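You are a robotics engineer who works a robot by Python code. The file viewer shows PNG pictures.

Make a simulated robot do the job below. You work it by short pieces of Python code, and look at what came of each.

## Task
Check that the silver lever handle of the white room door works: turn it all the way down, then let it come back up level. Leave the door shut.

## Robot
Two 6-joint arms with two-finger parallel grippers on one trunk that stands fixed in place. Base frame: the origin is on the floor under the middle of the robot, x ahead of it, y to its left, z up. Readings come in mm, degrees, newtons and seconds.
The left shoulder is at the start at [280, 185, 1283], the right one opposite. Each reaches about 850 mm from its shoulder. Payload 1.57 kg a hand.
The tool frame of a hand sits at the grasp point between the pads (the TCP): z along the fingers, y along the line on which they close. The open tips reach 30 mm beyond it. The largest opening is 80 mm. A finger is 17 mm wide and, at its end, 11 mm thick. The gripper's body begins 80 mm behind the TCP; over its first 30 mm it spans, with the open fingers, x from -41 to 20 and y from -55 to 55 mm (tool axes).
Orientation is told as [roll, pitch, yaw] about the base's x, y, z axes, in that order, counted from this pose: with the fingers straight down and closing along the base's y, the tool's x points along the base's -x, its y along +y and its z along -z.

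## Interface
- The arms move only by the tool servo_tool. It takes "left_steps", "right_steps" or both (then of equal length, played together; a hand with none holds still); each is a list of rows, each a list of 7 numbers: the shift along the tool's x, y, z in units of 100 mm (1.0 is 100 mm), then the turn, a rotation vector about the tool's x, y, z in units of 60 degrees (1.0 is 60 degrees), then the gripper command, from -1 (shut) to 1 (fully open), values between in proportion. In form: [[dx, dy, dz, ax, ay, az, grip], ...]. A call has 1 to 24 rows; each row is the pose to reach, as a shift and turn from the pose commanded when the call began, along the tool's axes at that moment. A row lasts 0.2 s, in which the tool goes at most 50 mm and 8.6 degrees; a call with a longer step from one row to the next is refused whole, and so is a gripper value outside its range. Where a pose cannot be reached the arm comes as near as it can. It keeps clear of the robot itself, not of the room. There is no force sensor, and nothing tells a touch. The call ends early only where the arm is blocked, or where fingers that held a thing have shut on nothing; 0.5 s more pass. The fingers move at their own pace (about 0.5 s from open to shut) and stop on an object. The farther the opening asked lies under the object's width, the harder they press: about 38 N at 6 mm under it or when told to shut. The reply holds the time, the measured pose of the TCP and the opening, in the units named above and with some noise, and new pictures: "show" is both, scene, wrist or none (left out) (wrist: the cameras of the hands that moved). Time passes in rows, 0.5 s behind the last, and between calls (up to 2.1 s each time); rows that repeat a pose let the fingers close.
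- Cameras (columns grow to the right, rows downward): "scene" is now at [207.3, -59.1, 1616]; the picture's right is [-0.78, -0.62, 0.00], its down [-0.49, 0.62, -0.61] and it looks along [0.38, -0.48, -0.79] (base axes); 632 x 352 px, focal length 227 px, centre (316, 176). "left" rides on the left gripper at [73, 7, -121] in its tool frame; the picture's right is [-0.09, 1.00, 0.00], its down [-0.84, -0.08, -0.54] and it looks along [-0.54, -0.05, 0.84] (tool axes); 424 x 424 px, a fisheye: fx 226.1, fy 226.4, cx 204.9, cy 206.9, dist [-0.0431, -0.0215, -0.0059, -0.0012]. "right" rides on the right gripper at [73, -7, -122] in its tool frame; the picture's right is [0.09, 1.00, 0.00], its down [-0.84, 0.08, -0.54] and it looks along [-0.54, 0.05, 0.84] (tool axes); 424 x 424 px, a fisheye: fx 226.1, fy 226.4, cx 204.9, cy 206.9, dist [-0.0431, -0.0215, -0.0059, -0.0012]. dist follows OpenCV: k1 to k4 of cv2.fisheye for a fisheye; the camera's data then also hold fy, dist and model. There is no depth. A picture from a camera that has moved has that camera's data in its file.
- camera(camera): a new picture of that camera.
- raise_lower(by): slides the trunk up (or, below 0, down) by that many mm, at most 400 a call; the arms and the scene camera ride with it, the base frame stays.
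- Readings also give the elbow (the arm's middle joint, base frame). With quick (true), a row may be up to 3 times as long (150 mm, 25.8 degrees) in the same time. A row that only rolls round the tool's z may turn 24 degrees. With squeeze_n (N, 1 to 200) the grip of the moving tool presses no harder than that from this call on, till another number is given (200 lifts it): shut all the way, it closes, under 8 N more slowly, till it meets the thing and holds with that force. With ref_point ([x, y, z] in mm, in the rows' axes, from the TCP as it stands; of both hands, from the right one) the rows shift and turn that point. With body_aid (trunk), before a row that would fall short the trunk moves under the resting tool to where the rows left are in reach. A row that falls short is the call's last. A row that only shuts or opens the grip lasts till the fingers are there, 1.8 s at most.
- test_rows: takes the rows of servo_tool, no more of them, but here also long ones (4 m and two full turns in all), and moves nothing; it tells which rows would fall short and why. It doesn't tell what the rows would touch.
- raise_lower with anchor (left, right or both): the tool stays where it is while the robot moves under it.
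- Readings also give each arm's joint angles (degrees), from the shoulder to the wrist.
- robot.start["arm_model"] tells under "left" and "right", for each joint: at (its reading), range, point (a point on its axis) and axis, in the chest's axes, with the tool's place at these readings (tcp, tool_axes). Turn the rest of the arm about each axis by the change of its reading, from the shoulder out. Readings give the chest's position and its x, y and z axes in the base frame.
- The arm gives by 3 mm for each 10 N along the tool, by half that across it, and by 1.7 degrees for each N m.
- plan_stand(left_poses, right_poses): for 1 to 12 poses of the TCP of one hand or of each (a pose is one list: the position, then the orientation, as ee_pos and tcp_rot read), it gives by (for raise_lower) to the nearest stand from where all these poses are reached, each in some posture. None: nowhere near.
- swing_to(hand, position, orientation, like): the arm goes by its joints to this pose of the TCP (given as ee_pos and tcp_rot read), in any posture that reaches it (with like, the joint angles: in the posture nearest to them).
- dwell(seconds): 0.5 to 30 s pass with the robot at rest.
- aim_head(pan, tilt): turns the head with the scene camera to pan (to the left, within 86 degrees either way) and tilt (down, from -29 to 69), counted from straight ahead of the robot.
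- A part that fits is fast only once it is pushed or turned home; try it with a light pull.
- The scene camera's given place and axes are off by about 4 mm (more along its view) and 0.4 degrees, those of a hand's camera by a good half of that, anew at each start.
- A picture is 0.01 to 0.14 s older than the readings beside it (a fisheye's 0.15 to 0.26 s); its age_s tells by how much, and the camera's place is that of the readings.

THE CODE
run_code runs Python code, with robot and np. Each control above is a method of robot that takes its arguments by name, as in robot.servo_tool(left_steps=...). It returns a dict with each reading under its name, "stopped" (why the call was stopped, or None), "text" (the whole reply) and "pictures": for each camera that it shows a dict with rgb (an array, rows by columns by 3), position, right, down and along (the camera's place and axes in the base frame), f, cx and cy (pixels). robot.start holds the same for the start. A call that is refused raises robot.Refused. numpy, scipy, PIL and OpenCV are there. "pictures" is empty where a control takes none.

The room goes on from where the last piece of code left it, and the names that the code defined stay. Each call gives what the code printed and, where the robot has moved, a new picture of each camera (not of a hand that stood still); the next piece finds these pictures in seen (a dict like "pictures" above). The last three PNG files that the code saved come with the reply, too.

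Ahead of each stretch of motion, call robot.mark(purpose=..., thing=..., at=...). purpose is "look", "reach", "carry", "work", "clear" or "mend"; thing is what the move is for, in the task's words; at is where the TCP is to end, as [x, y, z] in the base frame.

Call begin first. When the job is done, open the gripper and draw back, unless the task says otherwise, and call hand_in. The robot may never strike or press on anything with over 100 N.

Request:
begin()

```text
The code runs in /workdir/runs/start0.
time: 0.0
left_ee_pos: [626.6, -35.2, 1210.7]
left_tcp_rot: [0.1, 0.0, 0.1]
left_finger_gap: 80.2
left_joint angles: [-32.5, 21.4, 0.0, 104.1, 0.0, 54.6, 32.5]
left_elbow: [409.7, 103.1, 1576.9]
right_ee_pos: [429.1, -409.5, 1203.5]
right_tcp_rot: [0.0, -0.1, -0.1]
right_finger_gap: 80.1
right_joint angles: [56.7, 0.9, 0.0, 134.6, 0.0, 44.5, -56.7]
right_elbow: [301.4, -216.3, 1610.6]
trunk travel left (down, up): [-878.0, 112.0]
chest position: [280.7, 0.2, 1282.1]
chest axes: [[1.0, 0.0, -0.0001], [0.0, 1.0, 0.0001], [0.0001, -0.0001, 1.0]]
head pan, tilt: [-51.3, 52.3]
at 0 s; pictures: scene, right, left
```

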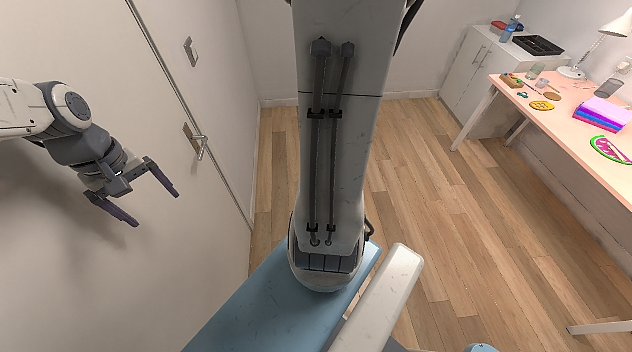

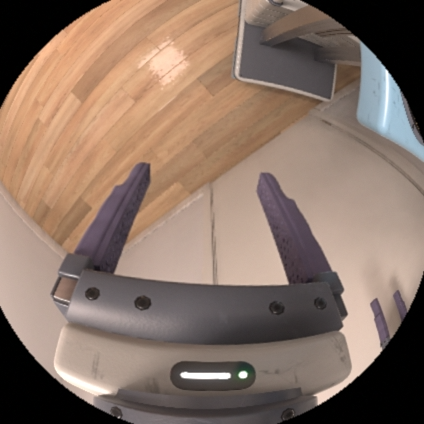

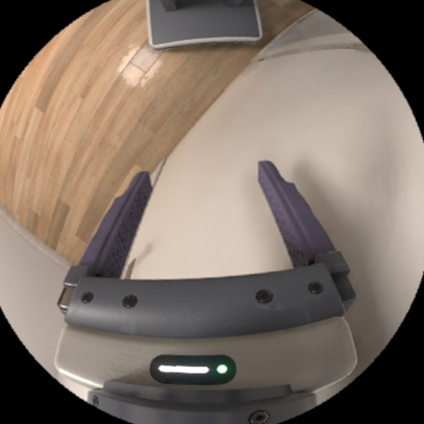

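```python
from PIL import Image
import json
s=robot.start
for k,v in s.items():
    if k not in('pictures',): print(k, v)
for k,p in s['pictures'].items():
    print(k,{a:b for a,b in p.items() if a!='rgb'})
im=Image.fromarray(s['pictures']['scene']['rgb'])
im.resize((1896,1056),Image.LANCZOS).save('a.png')
im.crop((160,100,240,180)).resize((960,960),Image.BICUBIC).save('b.png')
```

```text
stopped None
text time: 0.0
left_ee_pos: [626.6, -35.2, 1210.7]
left_tcp_rot: [0.1, 0.0, 0.1]
left_finger_gap: 80.2
left_joint angles: [-32.5, 21.4, 0.0, 104.1, 0.0, 54.6, 32.5]
left_elbow: [409.7, 103.1, 1576.9]
right_ee_pos: [429.1, -409.5, 1203.5]
right_tcp_rot: [0.0, -0.1, -0.1]
right_finger_gap: 80.1
right_joint angles: [56.7, 0.9, 0.0, 134.6, 0.0, 44.5, -56.7]
right_elbow: [301.4, -216.3, 1610.6]
trunk travel left (down, up): [-878.0, 112.0]
chest position: [280.7, 0.2, 1282.1]
chest axes: [[1.0, 0.0, -0.0001], [0.0, 1.0, 0.0001], [0.0001, -0.0001, 1.0]]
head pan, tilt: [-51.3, 52.3]
time 0.0
left_ee_pos [626.6, -35.2, 1210.7]
left_tcp_rot [0.1, 0.0, 0.1]
left_finger_gap 80.2
left_joint angles [-32.5, 21.4, 0.0, 104.1, 0.0, 54.6, 32.5]
left_elbow [409.7, 103.1, 1576.9]
right_ee_pos [429.1, -409.5, 1203.5]
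right_tcp_rot [0.0, -0.1, -0.1]
right_finger_gap 80.1
right_joint angles [56.7, 0.9, 0.0, 134.6, 0.0, 44.5, -56.7]
right_elbow [301.4, -216.3, 1610.6]
trunk travel left (down, up) [-878.0, 112.0]
chest position [280.7, 0.2, 1282.1]
chest axes [[1.0, 0.0, -0.0001], [0.0, 1.0, 0.0001], [0.0001, -0.0001, 1.0]]
head pan, tilt [-51.3, 52.3]
arm_model {'left': {'at': [-32.51, 21.36, 0.0, 104.08, 0.0, 54.56, 32.5], 'range': [[-112.0, 112.0], [-18.0, 155.0], [0.0, 0.0], [2.0, 147.0], [-164.0, 164.0], [-115.0, 115.0], [-172.0, 172.0]], 'point': [[-0.1, 185.1, -99.9], [-0.1, 185.1, 0.1], [30.2, 165.8, 91.9], [128.7, 103.0, 293.2], [210.1, 51.1, 268.1], [346.3, -35.7, 153.2], [346.3, -35.7, 83.2]], 'axis': [[-0.0001, 0.0001, 1.0], [0.5374, 0.8433, 0.0], [0.0, 0.0, 0.0], [0.5374, 0.8433, 0.0], [-0.6871, 0.4378, 0.5799], [0.5374, 0.8433, 0.0], [0.0, 0.0, 1.0]], 'slides': [False, False, False, False, False, False, False], 'tcp': [346.3, -35.7, -71.8], 'tool_axes': [[-1.0, 0.0001, 0.0], [0.0001, 1.0, 0.0], [0.0, 0.0, -1.0]]}, 'right': {'at': [56.65, 0.91, 0.0, 134.58, -0.01, 44.5, -56.66], 'range': [[-112.0, 112.0], [-18.0, 155.0], [0.0, 0.0], [2.0, 147.0], [-164.0, 164.0], [-115.0, 115.0], [-172.0, 172.0]], 'point': [[-0.1, -184.9, -99.9], [-0.1, -184.9, 0.1], [0.8, -186.2, 98.7], [22.3, -218.9, 328.1], [72.1, -294.7, 286.5], [148.5, -410.7, 145.2], [148.5, -410.7, 75.2]], 'axis': [[0.0001, -0.0001, -1.0], [0.8354, 0.5497, 0.0], [0.0, 0.0, 0.0], [0.8354, 0.5497, 0.0], [0.3854, -0.5857, -0.713], [0.8353, 0.5498, 0.0], [0.0001, -0.0002, -1.0]], 'slides': [False, False, False, False, False, False, False], 'tcp': [148.5, -410.8, -79.8], 'tool_axes': [[-1.0, -0.0001, -0.0001], [-0.0001, 1.0, -0.0002], [0.0001, -0.0002, -1.0]]}}
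scene {'position': array([ 207.3,  -59.1, 1616. ]), 'right': array([-0.7809, -0.6247,  0.    ]), 'down': array([-0.4943,  0.6179, -0.6114]), 'along': array([ 0.3819, -0.4774, -0.7913]), 'f': 227.1, 'cx': 316.0, 'cy': 176.0, 'age_s': 0.041}
right {'position': array([ 355.8, -416.6, 1323.5]), 'right': array([-9.260e-02,  9.957e-01, -1.000e-04]), 'down': array([0.8367, 0.0779, 0.542 ]), 'along': array([ 0.5397,  0.0501, -0.8403]), 'f': 226.1, 'cx': 204.9, 'cy': 206.9, 'fy': 226.4, 'dist': array([-0.0431, -0.0215, -0.0059, -0.0012]), 'model': 'fisheye', 'age_s': 0.259}
left {'position': array([ 552.1,  -29.2, 1331.5]), 'right': array([9.310e-02, 9.956e-01, 2.000e-04]), 'down': array([ 0.8368, -0.0784,  0.5419]), 'along': array([ 0.5395, -0.0503, -0.8405]), 'f': 226.1, 'cx': 204.9, 'cy': 206.9, 'fy': 226.4, 'dist': array([-0.0431, -0.0215, -0.0059, -0.0012]), 'model': 'fisheye', 'age_s': 0.218}
at 0 s; pictures: a.png, b.png
```

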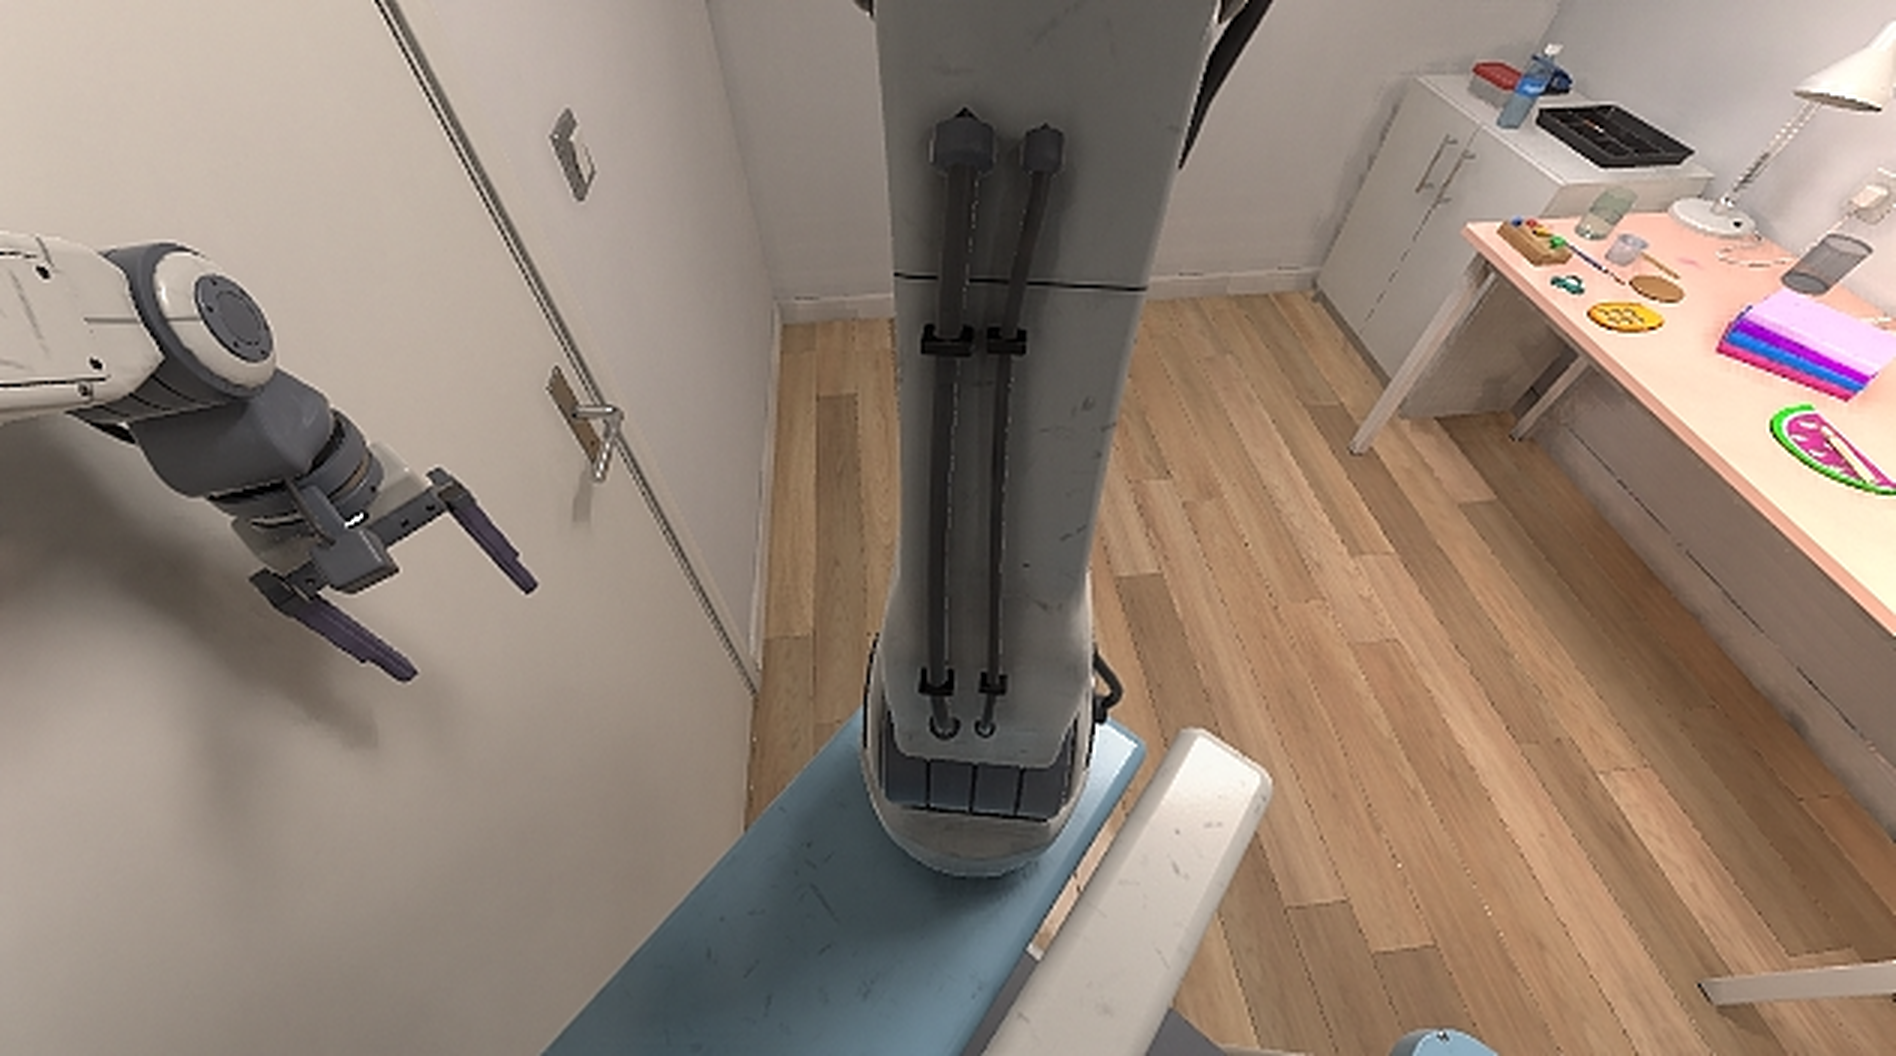

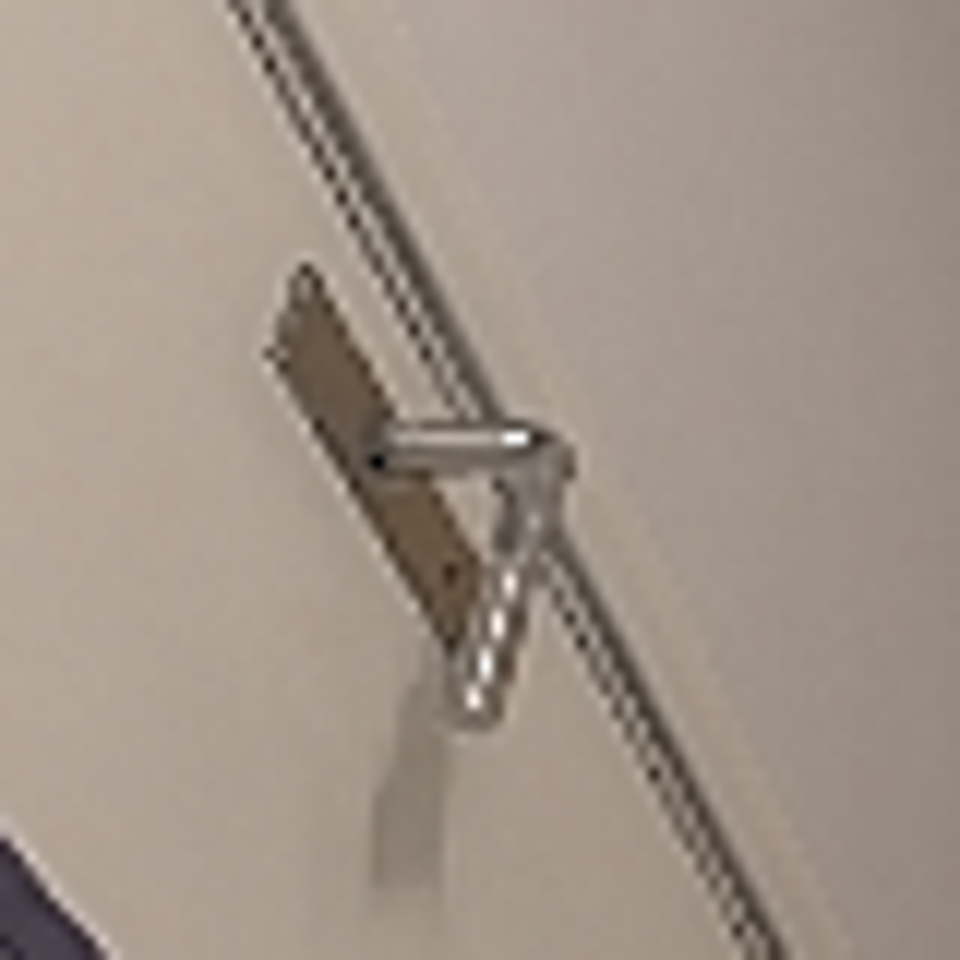

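```python
import cv2
from scipy.spatial.transform import Rotation as Rot
def ray(p,u,v):
    if p.get('model')=='fisheye':
        K=np.array([[p['f'],0,p['cx']],[0,p['fy'],p['cy']],[0,0,1.]])
        xd=(u-p['cx'])/p['f']; yd=(v-p['cy'])/p['fy']; rd=np.hypot(xd,yd); th=rd
        k=p['dist']
        for _ in range(30):
            f=th*(1+k[0]*th**2+k[1]*th**4+k[2]*th**6+k[3]*th**8)-rd
            df=1+3*k[0]*th**2+5*k[1]*th**4+7*k[2]*th**6+9*k[3]*th**8
            th-=f/df
        d=np.array([np.sin(th)*xd/max(rd,1e-9),np.sin(th)*yd/max(rd,1e-9),np.cos(th)])
    else:
        d=np.array([(u-p['cx'])/p['f'],(v-p['cy'])/p['f'],1.])
    w=d[0]*np.array(p['right'])+d[1]*np.array(p['down'])+d[2]*np.array(p['along'])
    return np.array(p['position'],float),w/np.linalg.norm(w)
def proj(p,X):
    d=np.array(X,float)-p['position']; c=np.array([d@p['right'],d@p['down'],d@p['along']])
    if p.get('model')=='fisheye':
        r=np.hypot(c[0],c[1]); th=np.arctan2(r,c[2]); k=p['dist']
        rd=th*(1+k[0]*th**2+k[1]*th**4+k[2]*th**6+k[3]*th**8)
        return np.array([p['cx']+p['f']*rd*c[0]/r,p['cy']+p['fy']*rd*c[1]/r])
    return np.array([p['cx']+p['f']*c[0]/c[2],p['cy']+p['f']*c[1]/c[2]])
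def onz(p,u,v,z=0):
    o,d=ray(p,u,v); return o+d*(z-o[2])/d[2]
P0=s['pictures']
for uv in [(755,700),(745,830),(780,325),(890,318),(1310,292)]:
    print(uv,onz(P0['scene'],uv[0]/3,uv[1]/3))
Image.fromarray(P0['left']['rgb']).resize((1272,1272),Image.BICUBIC).save('a.png')
Image.fromarray(P0['right']['rgb']).resize((1272,1272),Image.BICUBIC).save('b.png')
```

```text
(755, 700) [1024.69547148 -305.92881104    0.        ]
(745, 830) [808.88857395 -85.52007665   0.        ]
(780, 325) [ 2122.06280581 -1405.39535524     0.        ]
(890, 318) [ 1817.65381838 -1706.81390442     0.        ]
(1310, 292) [  592.68470439 -2912.80151396     0.        ]
at 0 s; pictures: a.png, b.png
```

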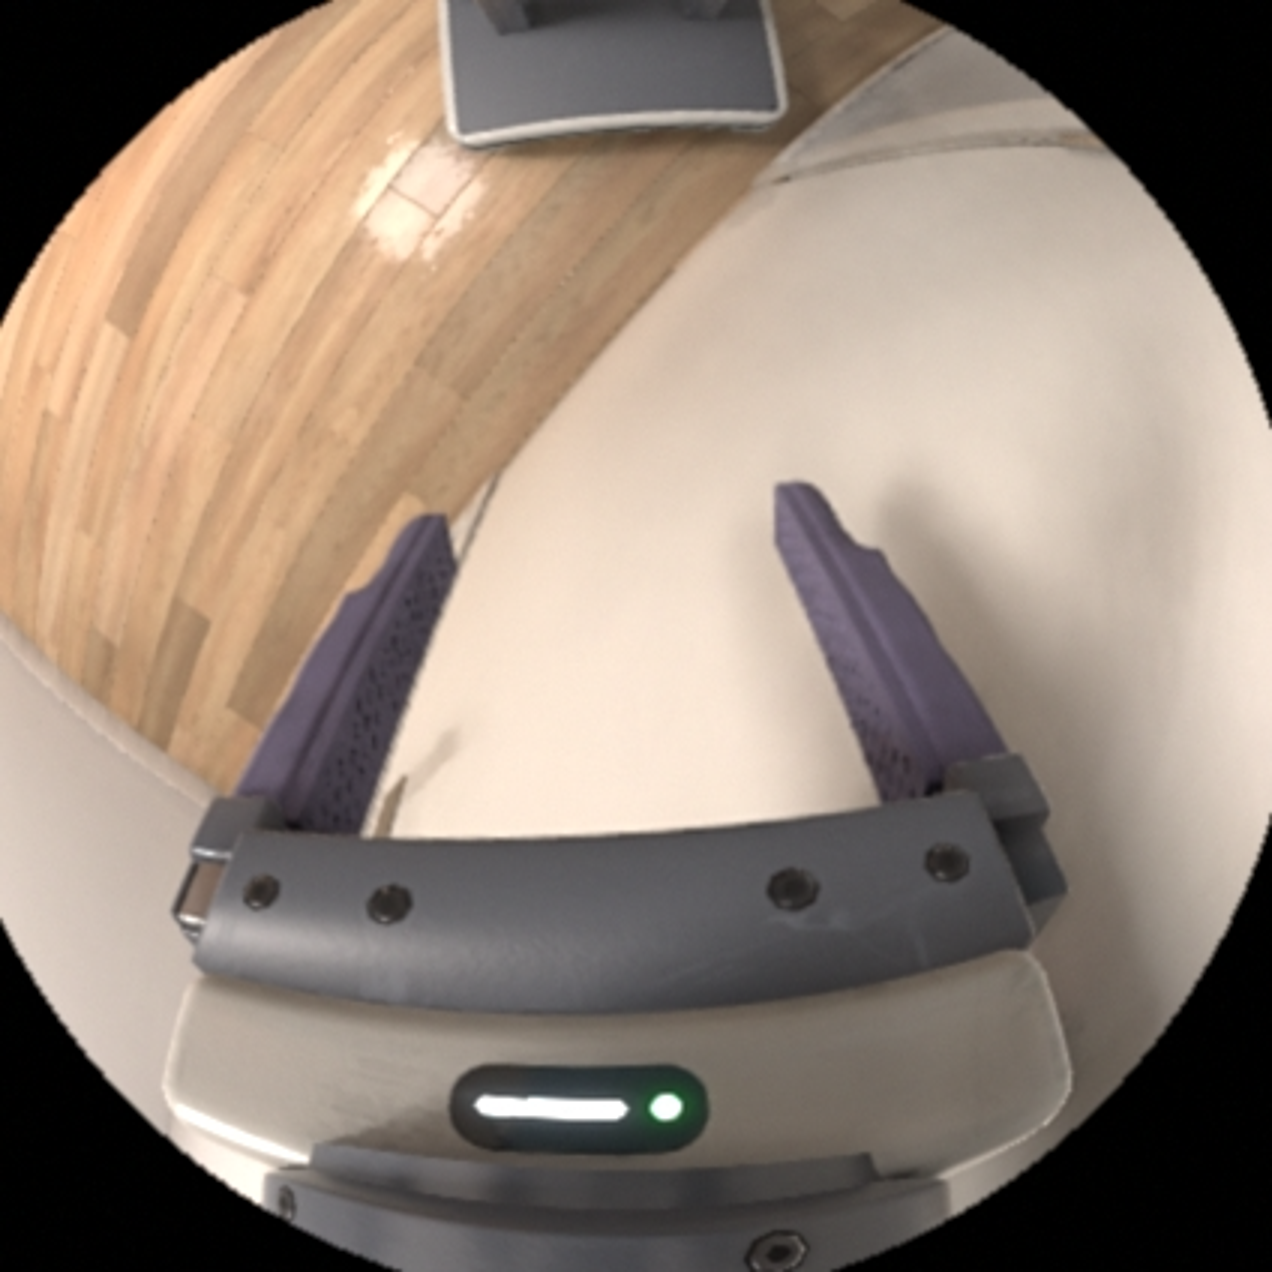

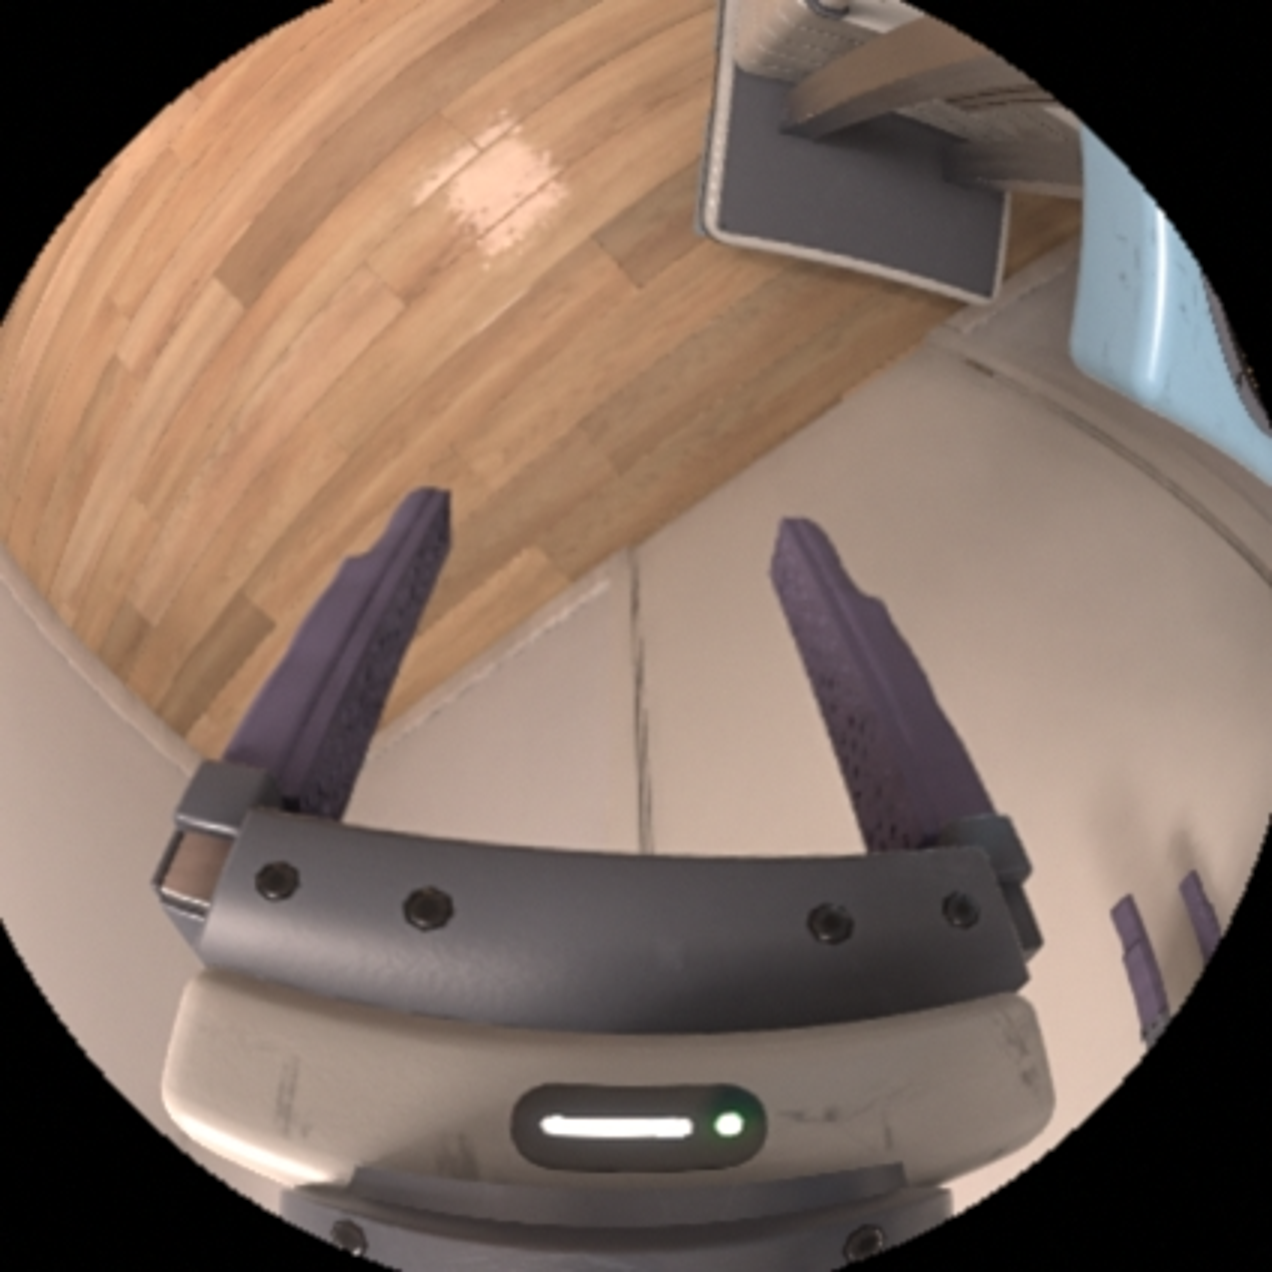

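```python
pts=[]
for uv in [(500,475),(600,352),(675,270),(750,192)]:
    q=onz(P0['left'],uv[0]/3,uv[1]/3); print('L',q,q[0]+q[1]); pts.append(q)
for uv in [(632,548),(740,468),(840,400),(922,345)]:
    q=onz(P0['right'],uv[0]/3,uv[1]/3); print('R',q,q[0]+q[1]); pts.append(q)
n=np.array([1,1,0])/2**.5
def onplane(p,u,v,n,c):
    o,d=ray(p,u,v); return o+d*(c-o@n)/(d@n)
c=722/2**.5
def b(u,v): return 160+u/12-.5,100+v/12-.5
for name,uv in dict(TR=(305,262),TL=(268,352),root=(380,450),key=(450,572),BL=(455,660)).items():
    print(name,onplane(P0['scene'],*b(*uv),n,c-5))
for off in (40,50,60,70):
    print(off,onplane(P0['scene'],*b(540,450),n,c-off),onplane(P0['scene'],*b(472,715),n,c-off))
```

```text
L [1021.54805943 -315.24161185    0.        ] 706.3064475857377
L [782.45882103 -79.3457344    0.        ] 703.1130866248465
L [625.98265174  79.69284956   0.        ] 705.6755013019463
L [465.54039525 237.77639753   0.        ] 703.3167927803951
R [1014.70223591 -317.57087866    0.        ] 697.1313572523732
R [ 804.56369555 -112.41060938    0.        ] 692.153086168028
R [623.84167122  75.12828328   0.        ] 698.9699545027654
R [465.49866544 237.62650766   0.        ] 703.1251731020848
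TR [ 993.39463412 -278.46570193 1083.91680675]
TL [ 963.14605999 -248.2171278  1085.16174778]
root [ 981.50457151 -266.57563932 1023.01011925]
key [ 981.12062343 -266.19169124  969.21492023]
BL [ 963.64845313 -248.71952094  952.82024808]
40 [ 974.22430862 -308.79285112  996.90914676] [ 892.19272339 -226.76126589  994.3357304 ]
50 [ 953.25507439 -301.96575251 1013.83632062] [ 873.46639567 -222.17707379 1011.33326658]
60 [ 932.28584016 -295.1386539  1030.76349449] [ 854.74006795 -217.59288169 1028.33080276]
70 [ 911.31660592 -288.31155529 1047.69066836] [ 836.01374022 -213.00868959 1045.32833894]
at 0 s; pictures: none, as the robot has not moved
```

```python
R0=np.diag([-1.,1,-1])
def rpy2R(r): return Rot.from_euler('xyz',r,degrees=True).as_matrix()@R0
def R2rpy(R): return Rot.from_matrix(R@R0.T).as_euler('xyz',degrees=True)
cmd=[np.array(s['right_ee_pos']),rpy2R(s['right_tcp_rot'])]
def rows(poses):
    out=[]
    for p,R,g in poses:
        d=cmd[1].T@(p-cmd[0])/100
        a=Rot.from_matrix(cmd[1].T@R).as_rotvec(degrees=True)/60
        out.append([*map(float,d),*map(float,a),float(g)])
    return out
def interp(p0,Ra,p1,Rb,N,g,ease=True):
    rv=Rot.from_matrix(Ra.T@Rb).as_rotvec()
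    w=np.ones(N)
    if ease and N>=4: w[0]=w[-1]=.5
    f=np.cumsum(w)/w.sum()
    return [(p0+(p1-p0)*k,Ra@Rot.from_rotvec(rv*k).as_matrix(),g) for k in f]
t=np.array([-1,1,0])/2**.5; Z=np.array([0,0,1.])
Rg=np.column_stack([t,Z,n])
piv=np.array([935,-296,1027.])
G=piv+75*t
pre=G-85*n
way=interp(cmd[0],cmd[1],pre,Rg,14,1)
print(R2rpy(Rg),pre)
print(robot.test_rows(right_steps=rows(way))['text'])
def turned(th,G,Rg,piv,n):
    Q=Rot.from_rotvec(-n*np.radians(th)).as_matrix()
    return piv+Q@(G-piv),Q@Rg
w2=way+[(G,Rg,1)]+[(*turned(a,G,Rg,piv,n),1) for a in (15,30,45,60,70)]
print(robot.test_rows(right_steps=rows(w2))['text'])
# own model of joints
M=s['arm_model']['right']; chest=np.array(s['chest position'])
def fk(q):
    T=np.eye(4); pts=[]
    for i in range(7):
        a=np.array(M['axis'][i]); p=np.array(M['point'][i])
        pts.append(T[:3,:3]@p+T[:3,3]+chest)
        if np.linalg.norm(a)<.5: continue
        Q=Rot.from_rotvec(a/np.linalg.norm(a)*np.radians(q[i]-M['at'][i])).as_matrix()
        A=np.eye(4);A[:3,:3]=Q;A[:3,3]=p-Q@p; T=T@A
    return T[:3,:3]@np.array(M['tcp'])+T[:3,3]+chest,T[:3,:3]@np.array(M['tool_axes']).T,pts
from scipy.optimize import least_squares
def ik(p,R,q0):
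    def f(q):
        a,B,_=fk(q); return np.r_[a-p,200*Rot.from_matrix(B.T@R).as_rotvec(),1e-3*(q-q0)]
    r=least_squares(f,q0); return r.x,np.linalg.norm(r.fun[:6])
q=np.array(M['at'])
for p,R,g in w2:
    q,e=ik(p,R,q); print(np.round(p),np.round(q),round(e,2),np.round(fk(q)[2][3]))
```

```text
[ 90.   0. -45.] [ 821.86291501 -303.07106781 1027.        ]
every row is in reach
right hand would fall short: row 20 (row 20: the arm is stretched; short by 7.0 mm and 4.0 degrees; the last pose is in reach with the trunk moved by -150.0 mm; with body_aid the robot looks for a place from which the rows are in reach)
[ 444. -405. 1197.] [ 56.   3.   0. 133.   4.  45. -58.] 0.0 [ 312. -230. 1608.]
[ 474. -397. 1183.] [ 55.   9.   0. 130.  13.  47. -60.] 0.0 [ 331. -257. 1601.]
[ 505. -389. 1170.] [ 54.  15.   0. 126.  21.  49. -62.] 0.0 [ 351. -282. 1590.]
[ 535. -381. 1156.] [ 53.  21.   0. 123.  29.  51. -65.] 0.0 [ 372. -305. 1576.]
[ 565. -373. 1142.] [ 52.  27.   0. 120.  37.  53. -68.] 0.0 [ 392. -328. 1559.]
[ 595. -364. 1129.] [ 51.  33.   0. 116.  45.  56. -70.] 0.0 [ 412. -348. 1538.]
[ 625. -356. 1115.] [ 50.  39.   0. 113.  53.  59. -72.] 0.0 [ 433. -365. 1514.]
[ 656. -348. 1102.] [ 49.  46.   0. 109.  60.  63. -74.] 0.0 [ 453. -380. 1486.]
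[ 686. -340. 1088.] [ 47.  52.   0. 104.  67.  67. -75.] 0.0 [ 473. -390. 1455.]
[ 716. -332. 1075.] [ 45.  59.   0.  99.  74.  71. -75.] 0.0 [ 492. -397. 1422.]
[ 746. -324. 1061.] [ 43.  66.   0.  94.  80.  76. -75.] 0.0 [ 511. -398. 1386.]
[ 777. -315. 1047.] [ 40.  73.   0.  87.  87.  80. -73.] 0.0 [ 528. -395. 1347.]
[ 807. -307. 1034.] [ 38.  80.   0.  79.  95.  85. -70.] 0.0 [ 542. -385. 1306.]
[ 822. -303. 1027.] [ 36.  84.   0.  75.  98.  87. -68.] 0.0 [ 548. -379. 1284.]
[ 882. -243. 1027.] [ 26.  86.   0.  68. 107.  82. -65.] 0.0 [ 577. -330. 1272.]
[ 884. -245. 1008.] [ 26.  90.   0.  63. 107.  81. -79.] 0.0 [ 576. -330. 1250.]
[ 889. -250.  990.] [ 27.  94.   0.  56. 106.  81. -91.] 0.0 [ 572. -330. 1224.]
[ 898. -258.  974.] [  27.   99.    0.   46.  105.   80. -102.] 0.0 [ 564. -329. 1193.]
[ 908. -269.  962.] [  27.  107.    0.   29.  103.   78. -108.] 0.0 [ 549. -324. 1150.]
[ 917. -278.  957.] [  28.  115.    0.   13.  101.   76. -109.] 4.24 [ 531. -317. 1112.]
at 0 s; pictures: scene
```

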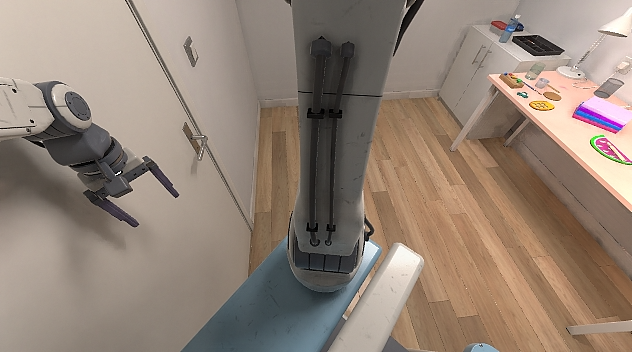

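```python
robot.mark(purpose="reach",thing="silver lever handle of the white room door",at=[float(x) for x in G])
r=robot.raise_lower(by=-150)
print(r['text'])
P1=robot.camera(camera='scene')['pictures']['scene']
uv=proj(P1,G); print(uv)
def crop(p,X,name,half=40,sc=12,marks=()):
    u,v=np.round(proj(p,X)).astype(int)
    im=Image.fromarray(p['rgb']).crop((u-half,v-half,u+half,v+half)).resize((2*half*sc,2*half*sc),Image.BICUBIC)
    a=np.array(im)
    for m in marks:
        q=(proj(p,m)-[u-half,v-half])*sc
        cv2.circle(a,(int(q[0]),int(q[1])),3,(255,0,0),-1)
    Image.fromarray(a).save(name); return (u-half,v-half,sc)
print(crop(P1,piv,'a.png'))
```

```text
time: 2.2
left_ee_pos: [626.3, -35.3, 1062.4]
left_tcp_rot: [0.1, 0.0, 0.1]
left_finger_gap: 80.2
left_joint angles: [-32.5, 21.2, 0.0, 103.9, 0.0, 54.9, 32.5]
left_elbow: [407.0, 104.2, 1428.5]
right_ee_pos: [428.4, -410.9, 1053.9]
right_tcp_rot: [0.0, -0.1, -0.1]
right_finger_gap: 80.1
right_joint angles: [56.6, 0.7, 0.0, 134.4, 0.0, 44.8, -56.6]
right_elbow: [301.7, -217.5, 1460.0]
trunk travel left (down, up): [-728.0, 262.0]
chest position: [279.2, -0.1, 1132.0]
chest axes: [[1.0, 0.0, -0.0001], [0.0, 1.0, 0.0001], [0.0001, -0.0001, 1.0]]
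head pan, tilt: [-51.3, 52.3]
[180.89697555 117.27767453]
(np.int64(147), np.int64(63), 12)
at 2 s; pictures: scene, right, left, a.png
```

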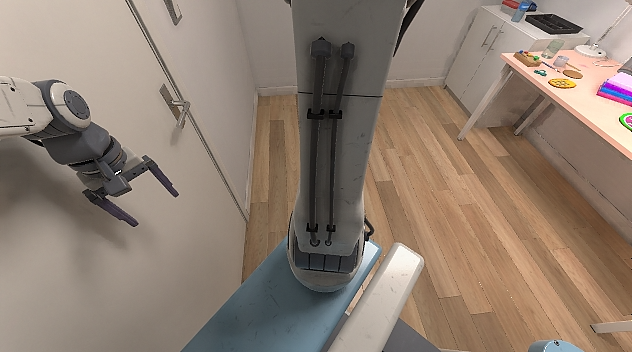

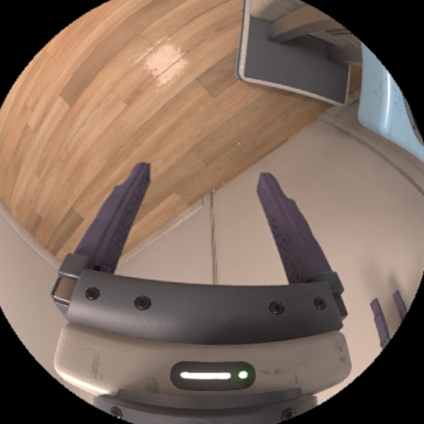

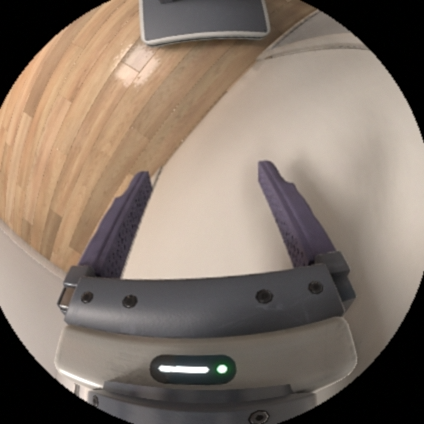

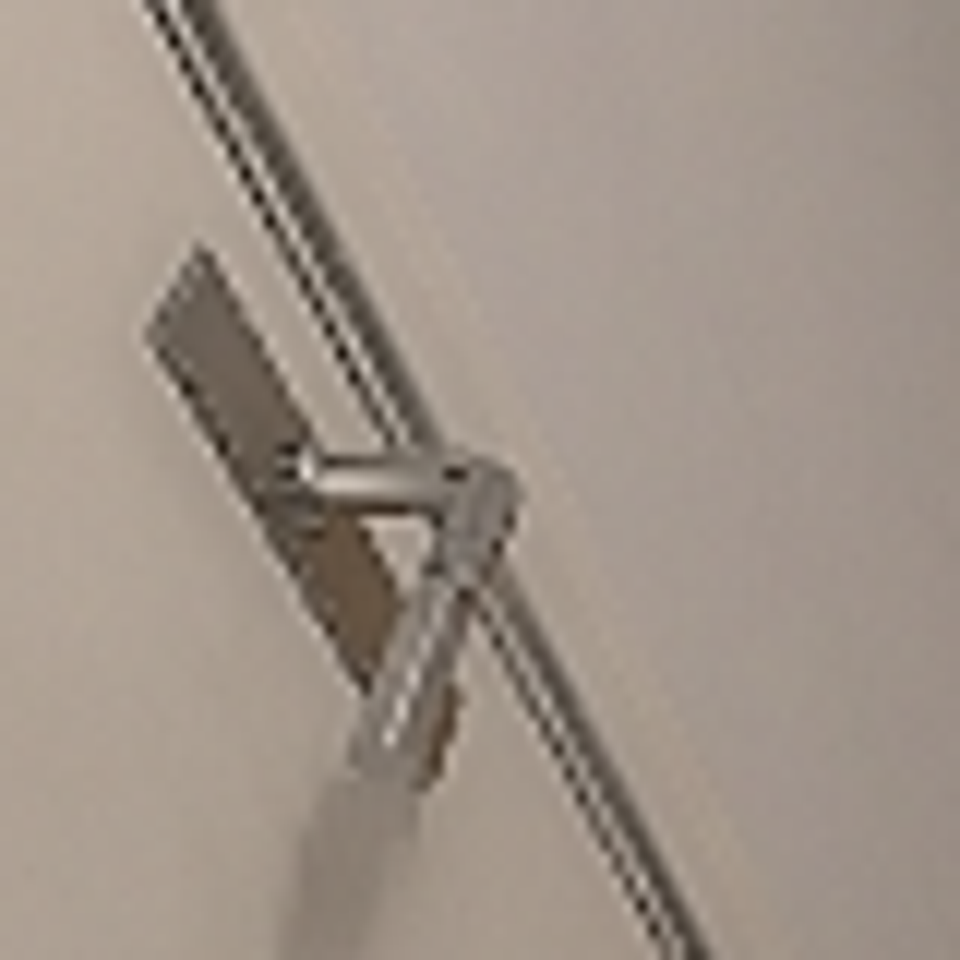

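```python
def tri(obs):
    A=np.zeros((3,3));bb=np.zeros(3);rs=[]
    for p,uv in obs:
        o,d=ray(p,*uv); Mx=np.eye(3)-np.outer(d,d); A+=Mx; bb+=Mx@o; rs.append((o,Mx))
    X=np.linalg.solve(A,bb); return X,[round(float(np.linalg.norm(Mx@(X-o))),1) for o,Mx in rs]
b0=lambda u,v:(160+u/12,100+v/12)
b1=lambda u,v:(147+u/12,63+v/12)
F={'TR':((305,260),(203,240)),'TL':((266,352),(142,332)),'root':((380,450),(295,478)),'elb':((540,452),(480,492)),'tip':((474,708),(380,770))}
for k,(a,bq) in F.items():
    X,e=tri([(P0['scene'],b0(*a)),(P1,b1(*bq))]); print(k,X.round(1),e,'n',round(X@n,1),'t',round(X@t,1))
print(P1['position'])
```

```text
TR [ 994.  -280.2 1081.3] [0.6, 0.6] n 504.8 t -901.0
TL [ 965.1 -248.7 1081.5] [0.1, 0.1] n 506.6 t -858.3
root [ 970.5 -264.3 1028.4] [0.1, 0.1] n 499.3 t -873.2
elb [ 946.2 -299.4 1015.9] [0.7, 0.7] n 457.3 t -880.7
tip [ 885.5 -225.2  999.3] [2.0, 2.0] n 466.9 t -785.4
[ 207.3  -59.1 1465.6]
at 2 s; pictures: none, as the robot has not moved
```

```python
chest=np.array(r['chest position'])
cmd=[np.array(r['right_ee_pos']),rpy2R(r['right_tcp_rot'])]
piv=450*n-879*t+1022*Z
G=piv+75*t; pre=G-80*n
def go(poses,**kw):
    rr=robot.servo_tool(right_steps=rows(poses),**kw)
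    cmd[0]=poses[-1][0].copy(); cmd[1]=poses[-1][1].copy()
    print('stopped',rr['stopped']); print(rr['text']); print('cmd',cmd[0].round(1),R2rpy(cmd[1]).round(1))
    return rr
way=interp(cmd[0],cmd[1],pre,Rg,13,1)
tt=robot.test_rows(right_steps=rows(way+[(G,Rg,1)]+[(*turned(a,G,Rg,piv,n),1) for a in (15,30,45,60,70)]))['text'];print(tt)
if 'every row' in tt:
    robot.mark(purpose="reach",thing="silver lever handle of the white room door",at=[float(x) for x in G])
    r=go(way)
```

```text
every row is in reach
stopped None
time: 5.3
left_ee_pos: [626.1, -34.9, 1061.5]
left_tcp_rot: [0.1, 0.0, 0.1]
left_finger_gap: 80.2
left_joint angles: [-32.5, 21.4, 0.0, 104.0, 0.0, 54.7, 32.5]
left_elbow: [409.9, 102.3, 1425.9]
right_ee_pos: [830.7, -306.2, 1020.9]
right_tcp_rot: [90.0, 0.0, -44.8]
right_finger_gap: 80.1
right_joint angles: [35.5, 61.9, 0.0, 88.2, 97.9, 85.4, -60.4]
right_elbow: [528.9, -363.4, 1256.1]
right joints allow a turn about the tool's z of: [230.0, -110.0]
trunk travel left (down, up): [-728.0, 262.0]
chest position: [279.2, -0.1, 1132.3]
chest axes: [[1.0, -0.0001, -0.0001], [0.0001, 1.0, 0.0001], [0.0001, -0.0001, 1.0]]
head pan, tilt: [-51.3, 52.3]
cmd [ 830.1 -306.9 1022. ] [ 90.   0. -45.]
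at 5 s; pictures: scene, right
```

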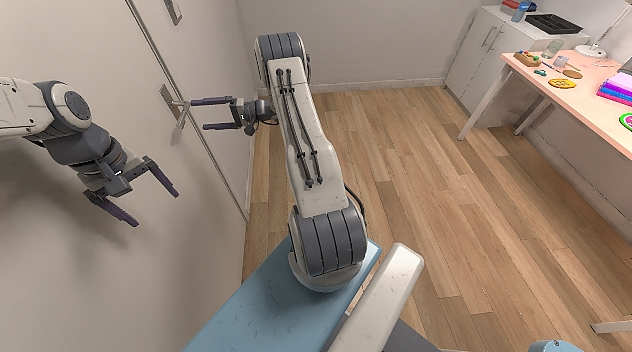

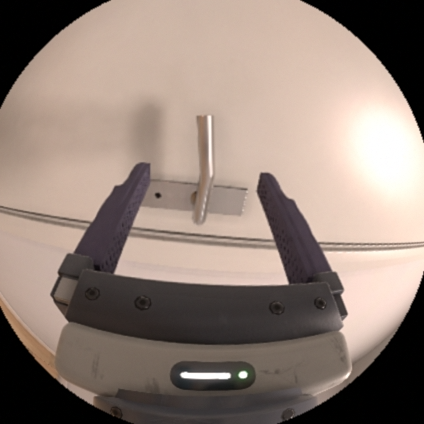

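```python
def avg(cam,N=6):
    ps=[robot.camera(camera=cam)['pictures'][cam] for _ in range(N)]
    p=dict(ps[-1]); p['rgb']=np.mean([x['rgb'].astype(float) for x in ps],0).round().astype(np.uint8)
    for k in('position','right','down','along'): p[k]=np.mean([x[k] for x in ps],0)
    return p
W2=avg('right',3); S2=avg('scene',3)
Image.fromarray(W2['rgb']).crop((130,100,270,240)).resize((1120,1120),Image.BICUBIC).save('a.png')
Image.fromarray(S2['rgb']).crop((147,63,267,163)).resize((1440,1200),Image.BICUBIC).save('b.png')
print({k:v for k,v in W2.items() if k!='rgb'})
```

```text
{'position': array([ 693.8, -341.4, 1014.1]), 'right': array([-0.0641,  0.0654,  0.9958]), 'down': array([ 0.2134, -0.9739,  0.0778]), 'along': array([0.9749, 0.2176, 0.0484]), 'f': 226.1, 'cx': 204.9, 'cy': 206.9, 'fy': 226.4, 'dist': array([-0.0431, -0.0215, -0.0059, -0.0012]), 'model': 'fisheye', 'age_s': 0.259}
at 5 s; pictures: a.png, b.png
```

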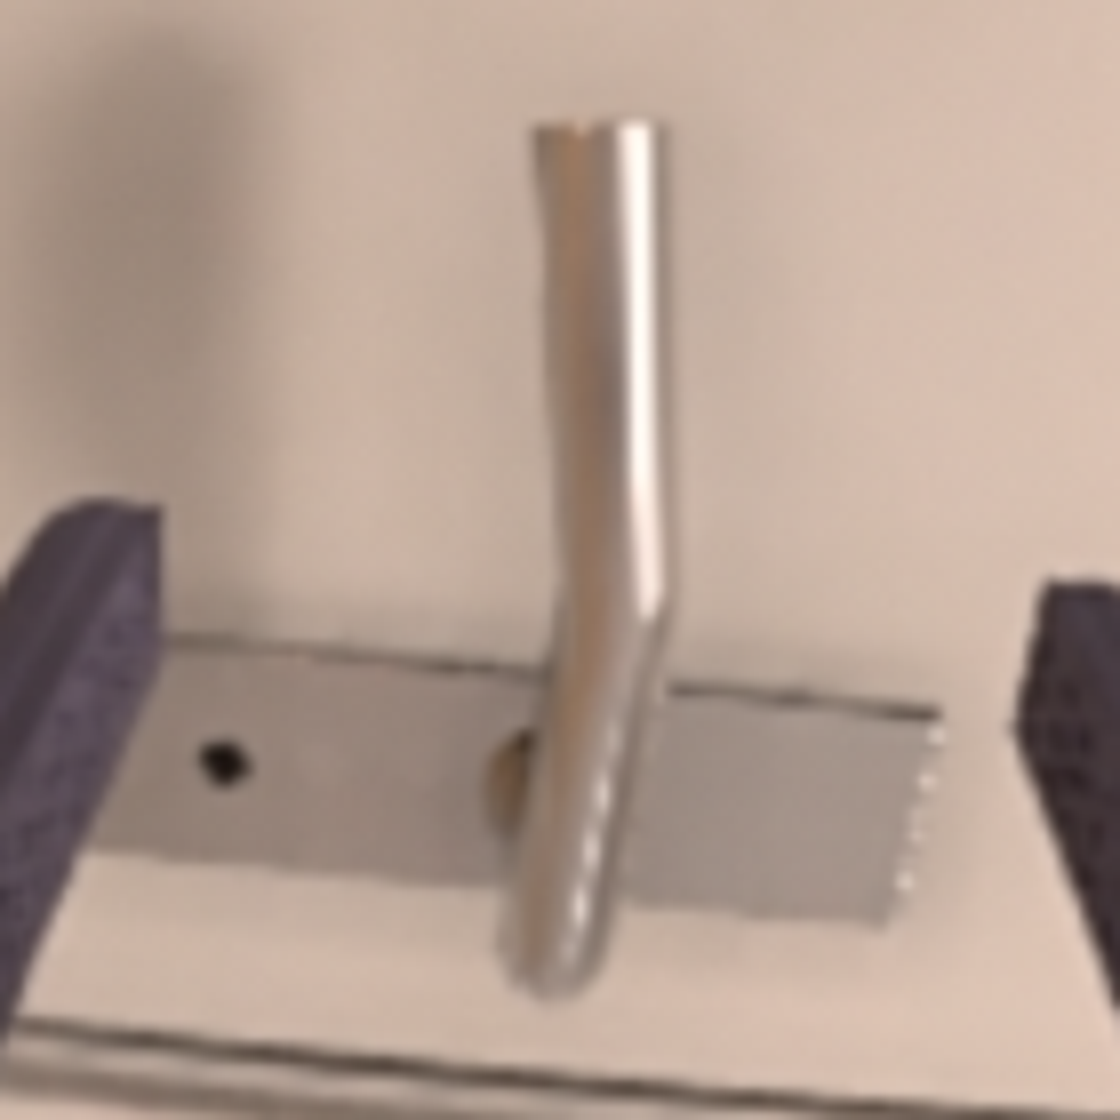

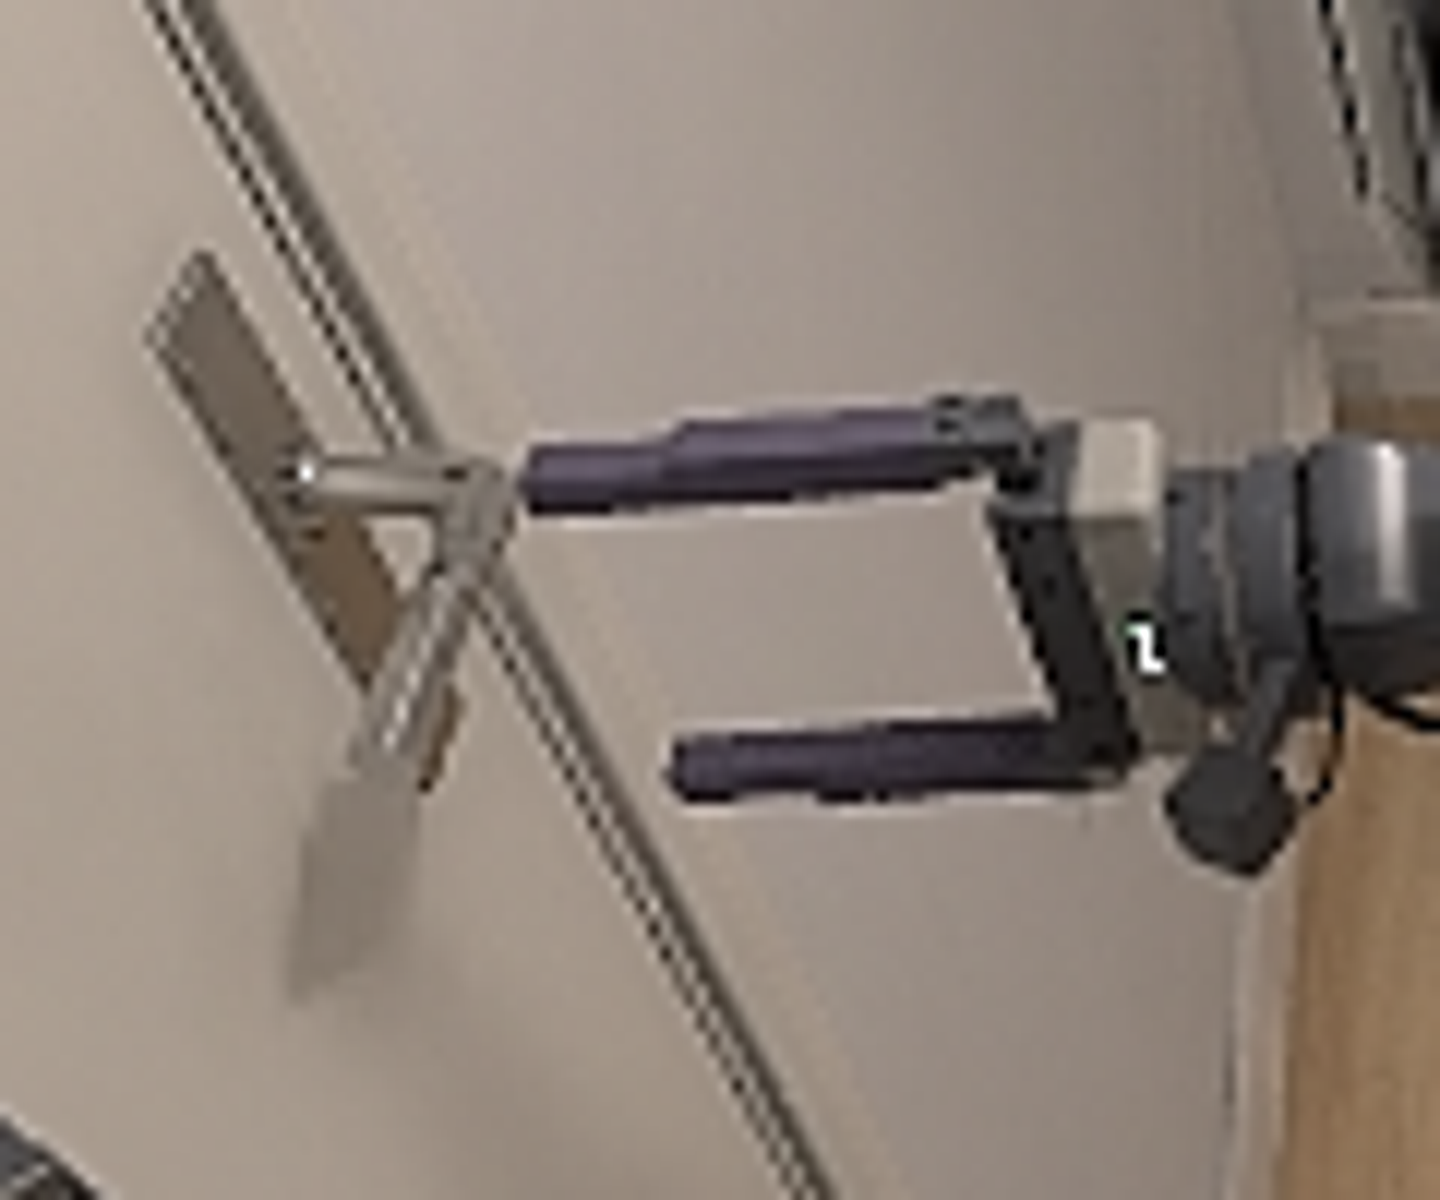

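```python
w=lambda u,v:(130+u/8,100+v/8)
pm=np.array(r['right_ee_pos']);Rm=rpy2R(r['right_tcp_rot'])
for sg in(1,-1):
    X=pm+Rm@np.array([0,sg*45,30]); print('tip scene',(proj(S2,X)-[147,63])*12)
    for xx in (8.5,-8.5):
        X=pm+Rm@np.array([xx,sg*40,30]); print('   wrist',(proj(W2,X)-[130,100])*8)
F={'TR':((305,260),(203,245),(892,925)),'TL':((266,352),(142,332),(945,712)),'elb':((540,452),(478,492),(553,945)),'bend':((522,555),(452,585),(618,600)),'tip':((474,715),(380,765),(602,125))}
for k,(a,bq,cq) in F.items():
    X,e=tri([(P0['scene'],b0(*a)),(S2,b1(*bq)),(W2,w(*cq))]); print(k,X.round(1),e,'n',round(X@n,1),'t',round(X@t,1))
X,e=tri([(P0['scene'],b0(450,572)),(W2,w(226,763))]);print('key',X.round(1),e,X@n,X@t)
# door direction from the long floor lines
for nm,p,uvs in [('S0',P0['scene'],[(755/3,700/3),(745/3,830/3),(780/3,325/3)])]:
    Q=np.array([onz(p,*uv) for uv in uvs]); d=Q[2]-Q[1]; print(np.degrees(np.arctan2(d[1],d[0])))
Q=np.array(pts)
for sl in (slice(0,4),slice(4,8)):
    print(np.degrees(np.arctan(np.polyfit(Q[sl,0],Q[sl,1],1)[0])))
```

```text
tip scene [555.53664963 487.8802887 ]
   wrist [1036.88176079  590.1128167 ]
   wrist [1002.23301502  747.35316888]
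tip scene [696.91822066 773.41120525]
   wrist [176.92385387 516.75865085]
   wrist [179.33291031 680.34826365]
TR [ 996.1 -281.1 1080. ] [0.9, 0.6, 1.3] n 505.6 t -903.1
TL [ 967.1 -250.2 1081.1] [1.4, 0.9, 2.2] n 506.9 t -860.8
elb [ 941.5 -298.2 1020.1] [0.5, 1.5, 1.4] n 454.8 t -876.6
bend [ 898.9 -265.3 1025.5] [0.5, 1.2, 1.6] n 448.0 t -823.2
tip [ 862.8 -219.6 1017.2] [1.1, 1.1, 0.1] n 454.8 t -765.3
key [ 981.1 -266.8  965.8] [0.1, 0.1] 505.07158051105404 -882.3445551944928
-45.145816045588795
-44.88968469246575
-45.36361696538994
at 5 s; pictures: none, as the robot has not moved
```

```python
for uv in [(602,130),(608,350),(618,590),(590,760),(553,945)]:
    X=onplane(W2,*w(*uv),n,450); print(uv,round(X@t,1),round(X[2],1))
piv=450*n-879*t+1020*Z
G=450*n-794*t+1021*Z
Rg2=Rot.from_rotvec(-n*np.radians(6.5)).as_matrix()@Rg
robot.mark(purpose="reach",thing="silver lever handle of the white room door",at=[float(x) for x in G])
way=interp(cmd[0],cmd[1],G,Rg2,5,1)
way=[(p,R,g) for (p,R,_),g in zip(way,[.8,.6,.4,.2,.2])]
r=go(way)
W3=avg('right',2); S3=avg('scene',2)
Image.fromarray(W3['rgb']).crop((110,110,310,310)).resize((1200,1200),Image.BICUBIC).save('a.png')
Image.fromarray(S3['rgb']).crop((147,63,267,163)).resize((1440,1200),Image.BICUBIC).save('b.png')
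```

```text
(602, 130) -765.1 1017.3
(608, 350) -791.1 1020.3
(618, 590) -821.4 1024.4
(590, 760) -845.3 1023.1
(553, 945) -874.5 1020.7
stopped None
time: 6.8
left_ee_pos: [626.2, -34.8, 1061.4]
left_tcp_rot: [0.1, 0.0, 0.1]
left_finger_gap: 80.2
left_joint angles: [-32.5, 21.4, 0.0, 104.0, 0.0, 54.7, 32.5]
left_elbow: [409.9, 102.3, 1425.9]
right_ee_pos: [882.0, -242.9, 1019.8]
right_tcp_rot: [89.7, -6.3, -45.1]
right_finger_gap: 48.3
right_joint angles: [26.1, 63.1, 0.0, 85.5, 106.2, 80.0, -66.4]
right_elbow: [560.6, -323.8, 1250.3]
right joints allow a turn about the tool's z of: [230.0, -100.0]
trunk travel left (down, up): [-728.0, 262.0]
chest position: [279.2, -0.1, 1132.3]
chest axes: [[1.0, -0.0001, -0.0001], [0.0001, 1.0, 0.0001], [0.0001, -0.0001, 1.0]]
head pan, tilt: [-51.3, 52.3]
cmd [ 879.6 -243.2 1021. ] [ 90.   -6.5 -45. ]
at 7 s; pictures: scene, right, a.png, b.png
```

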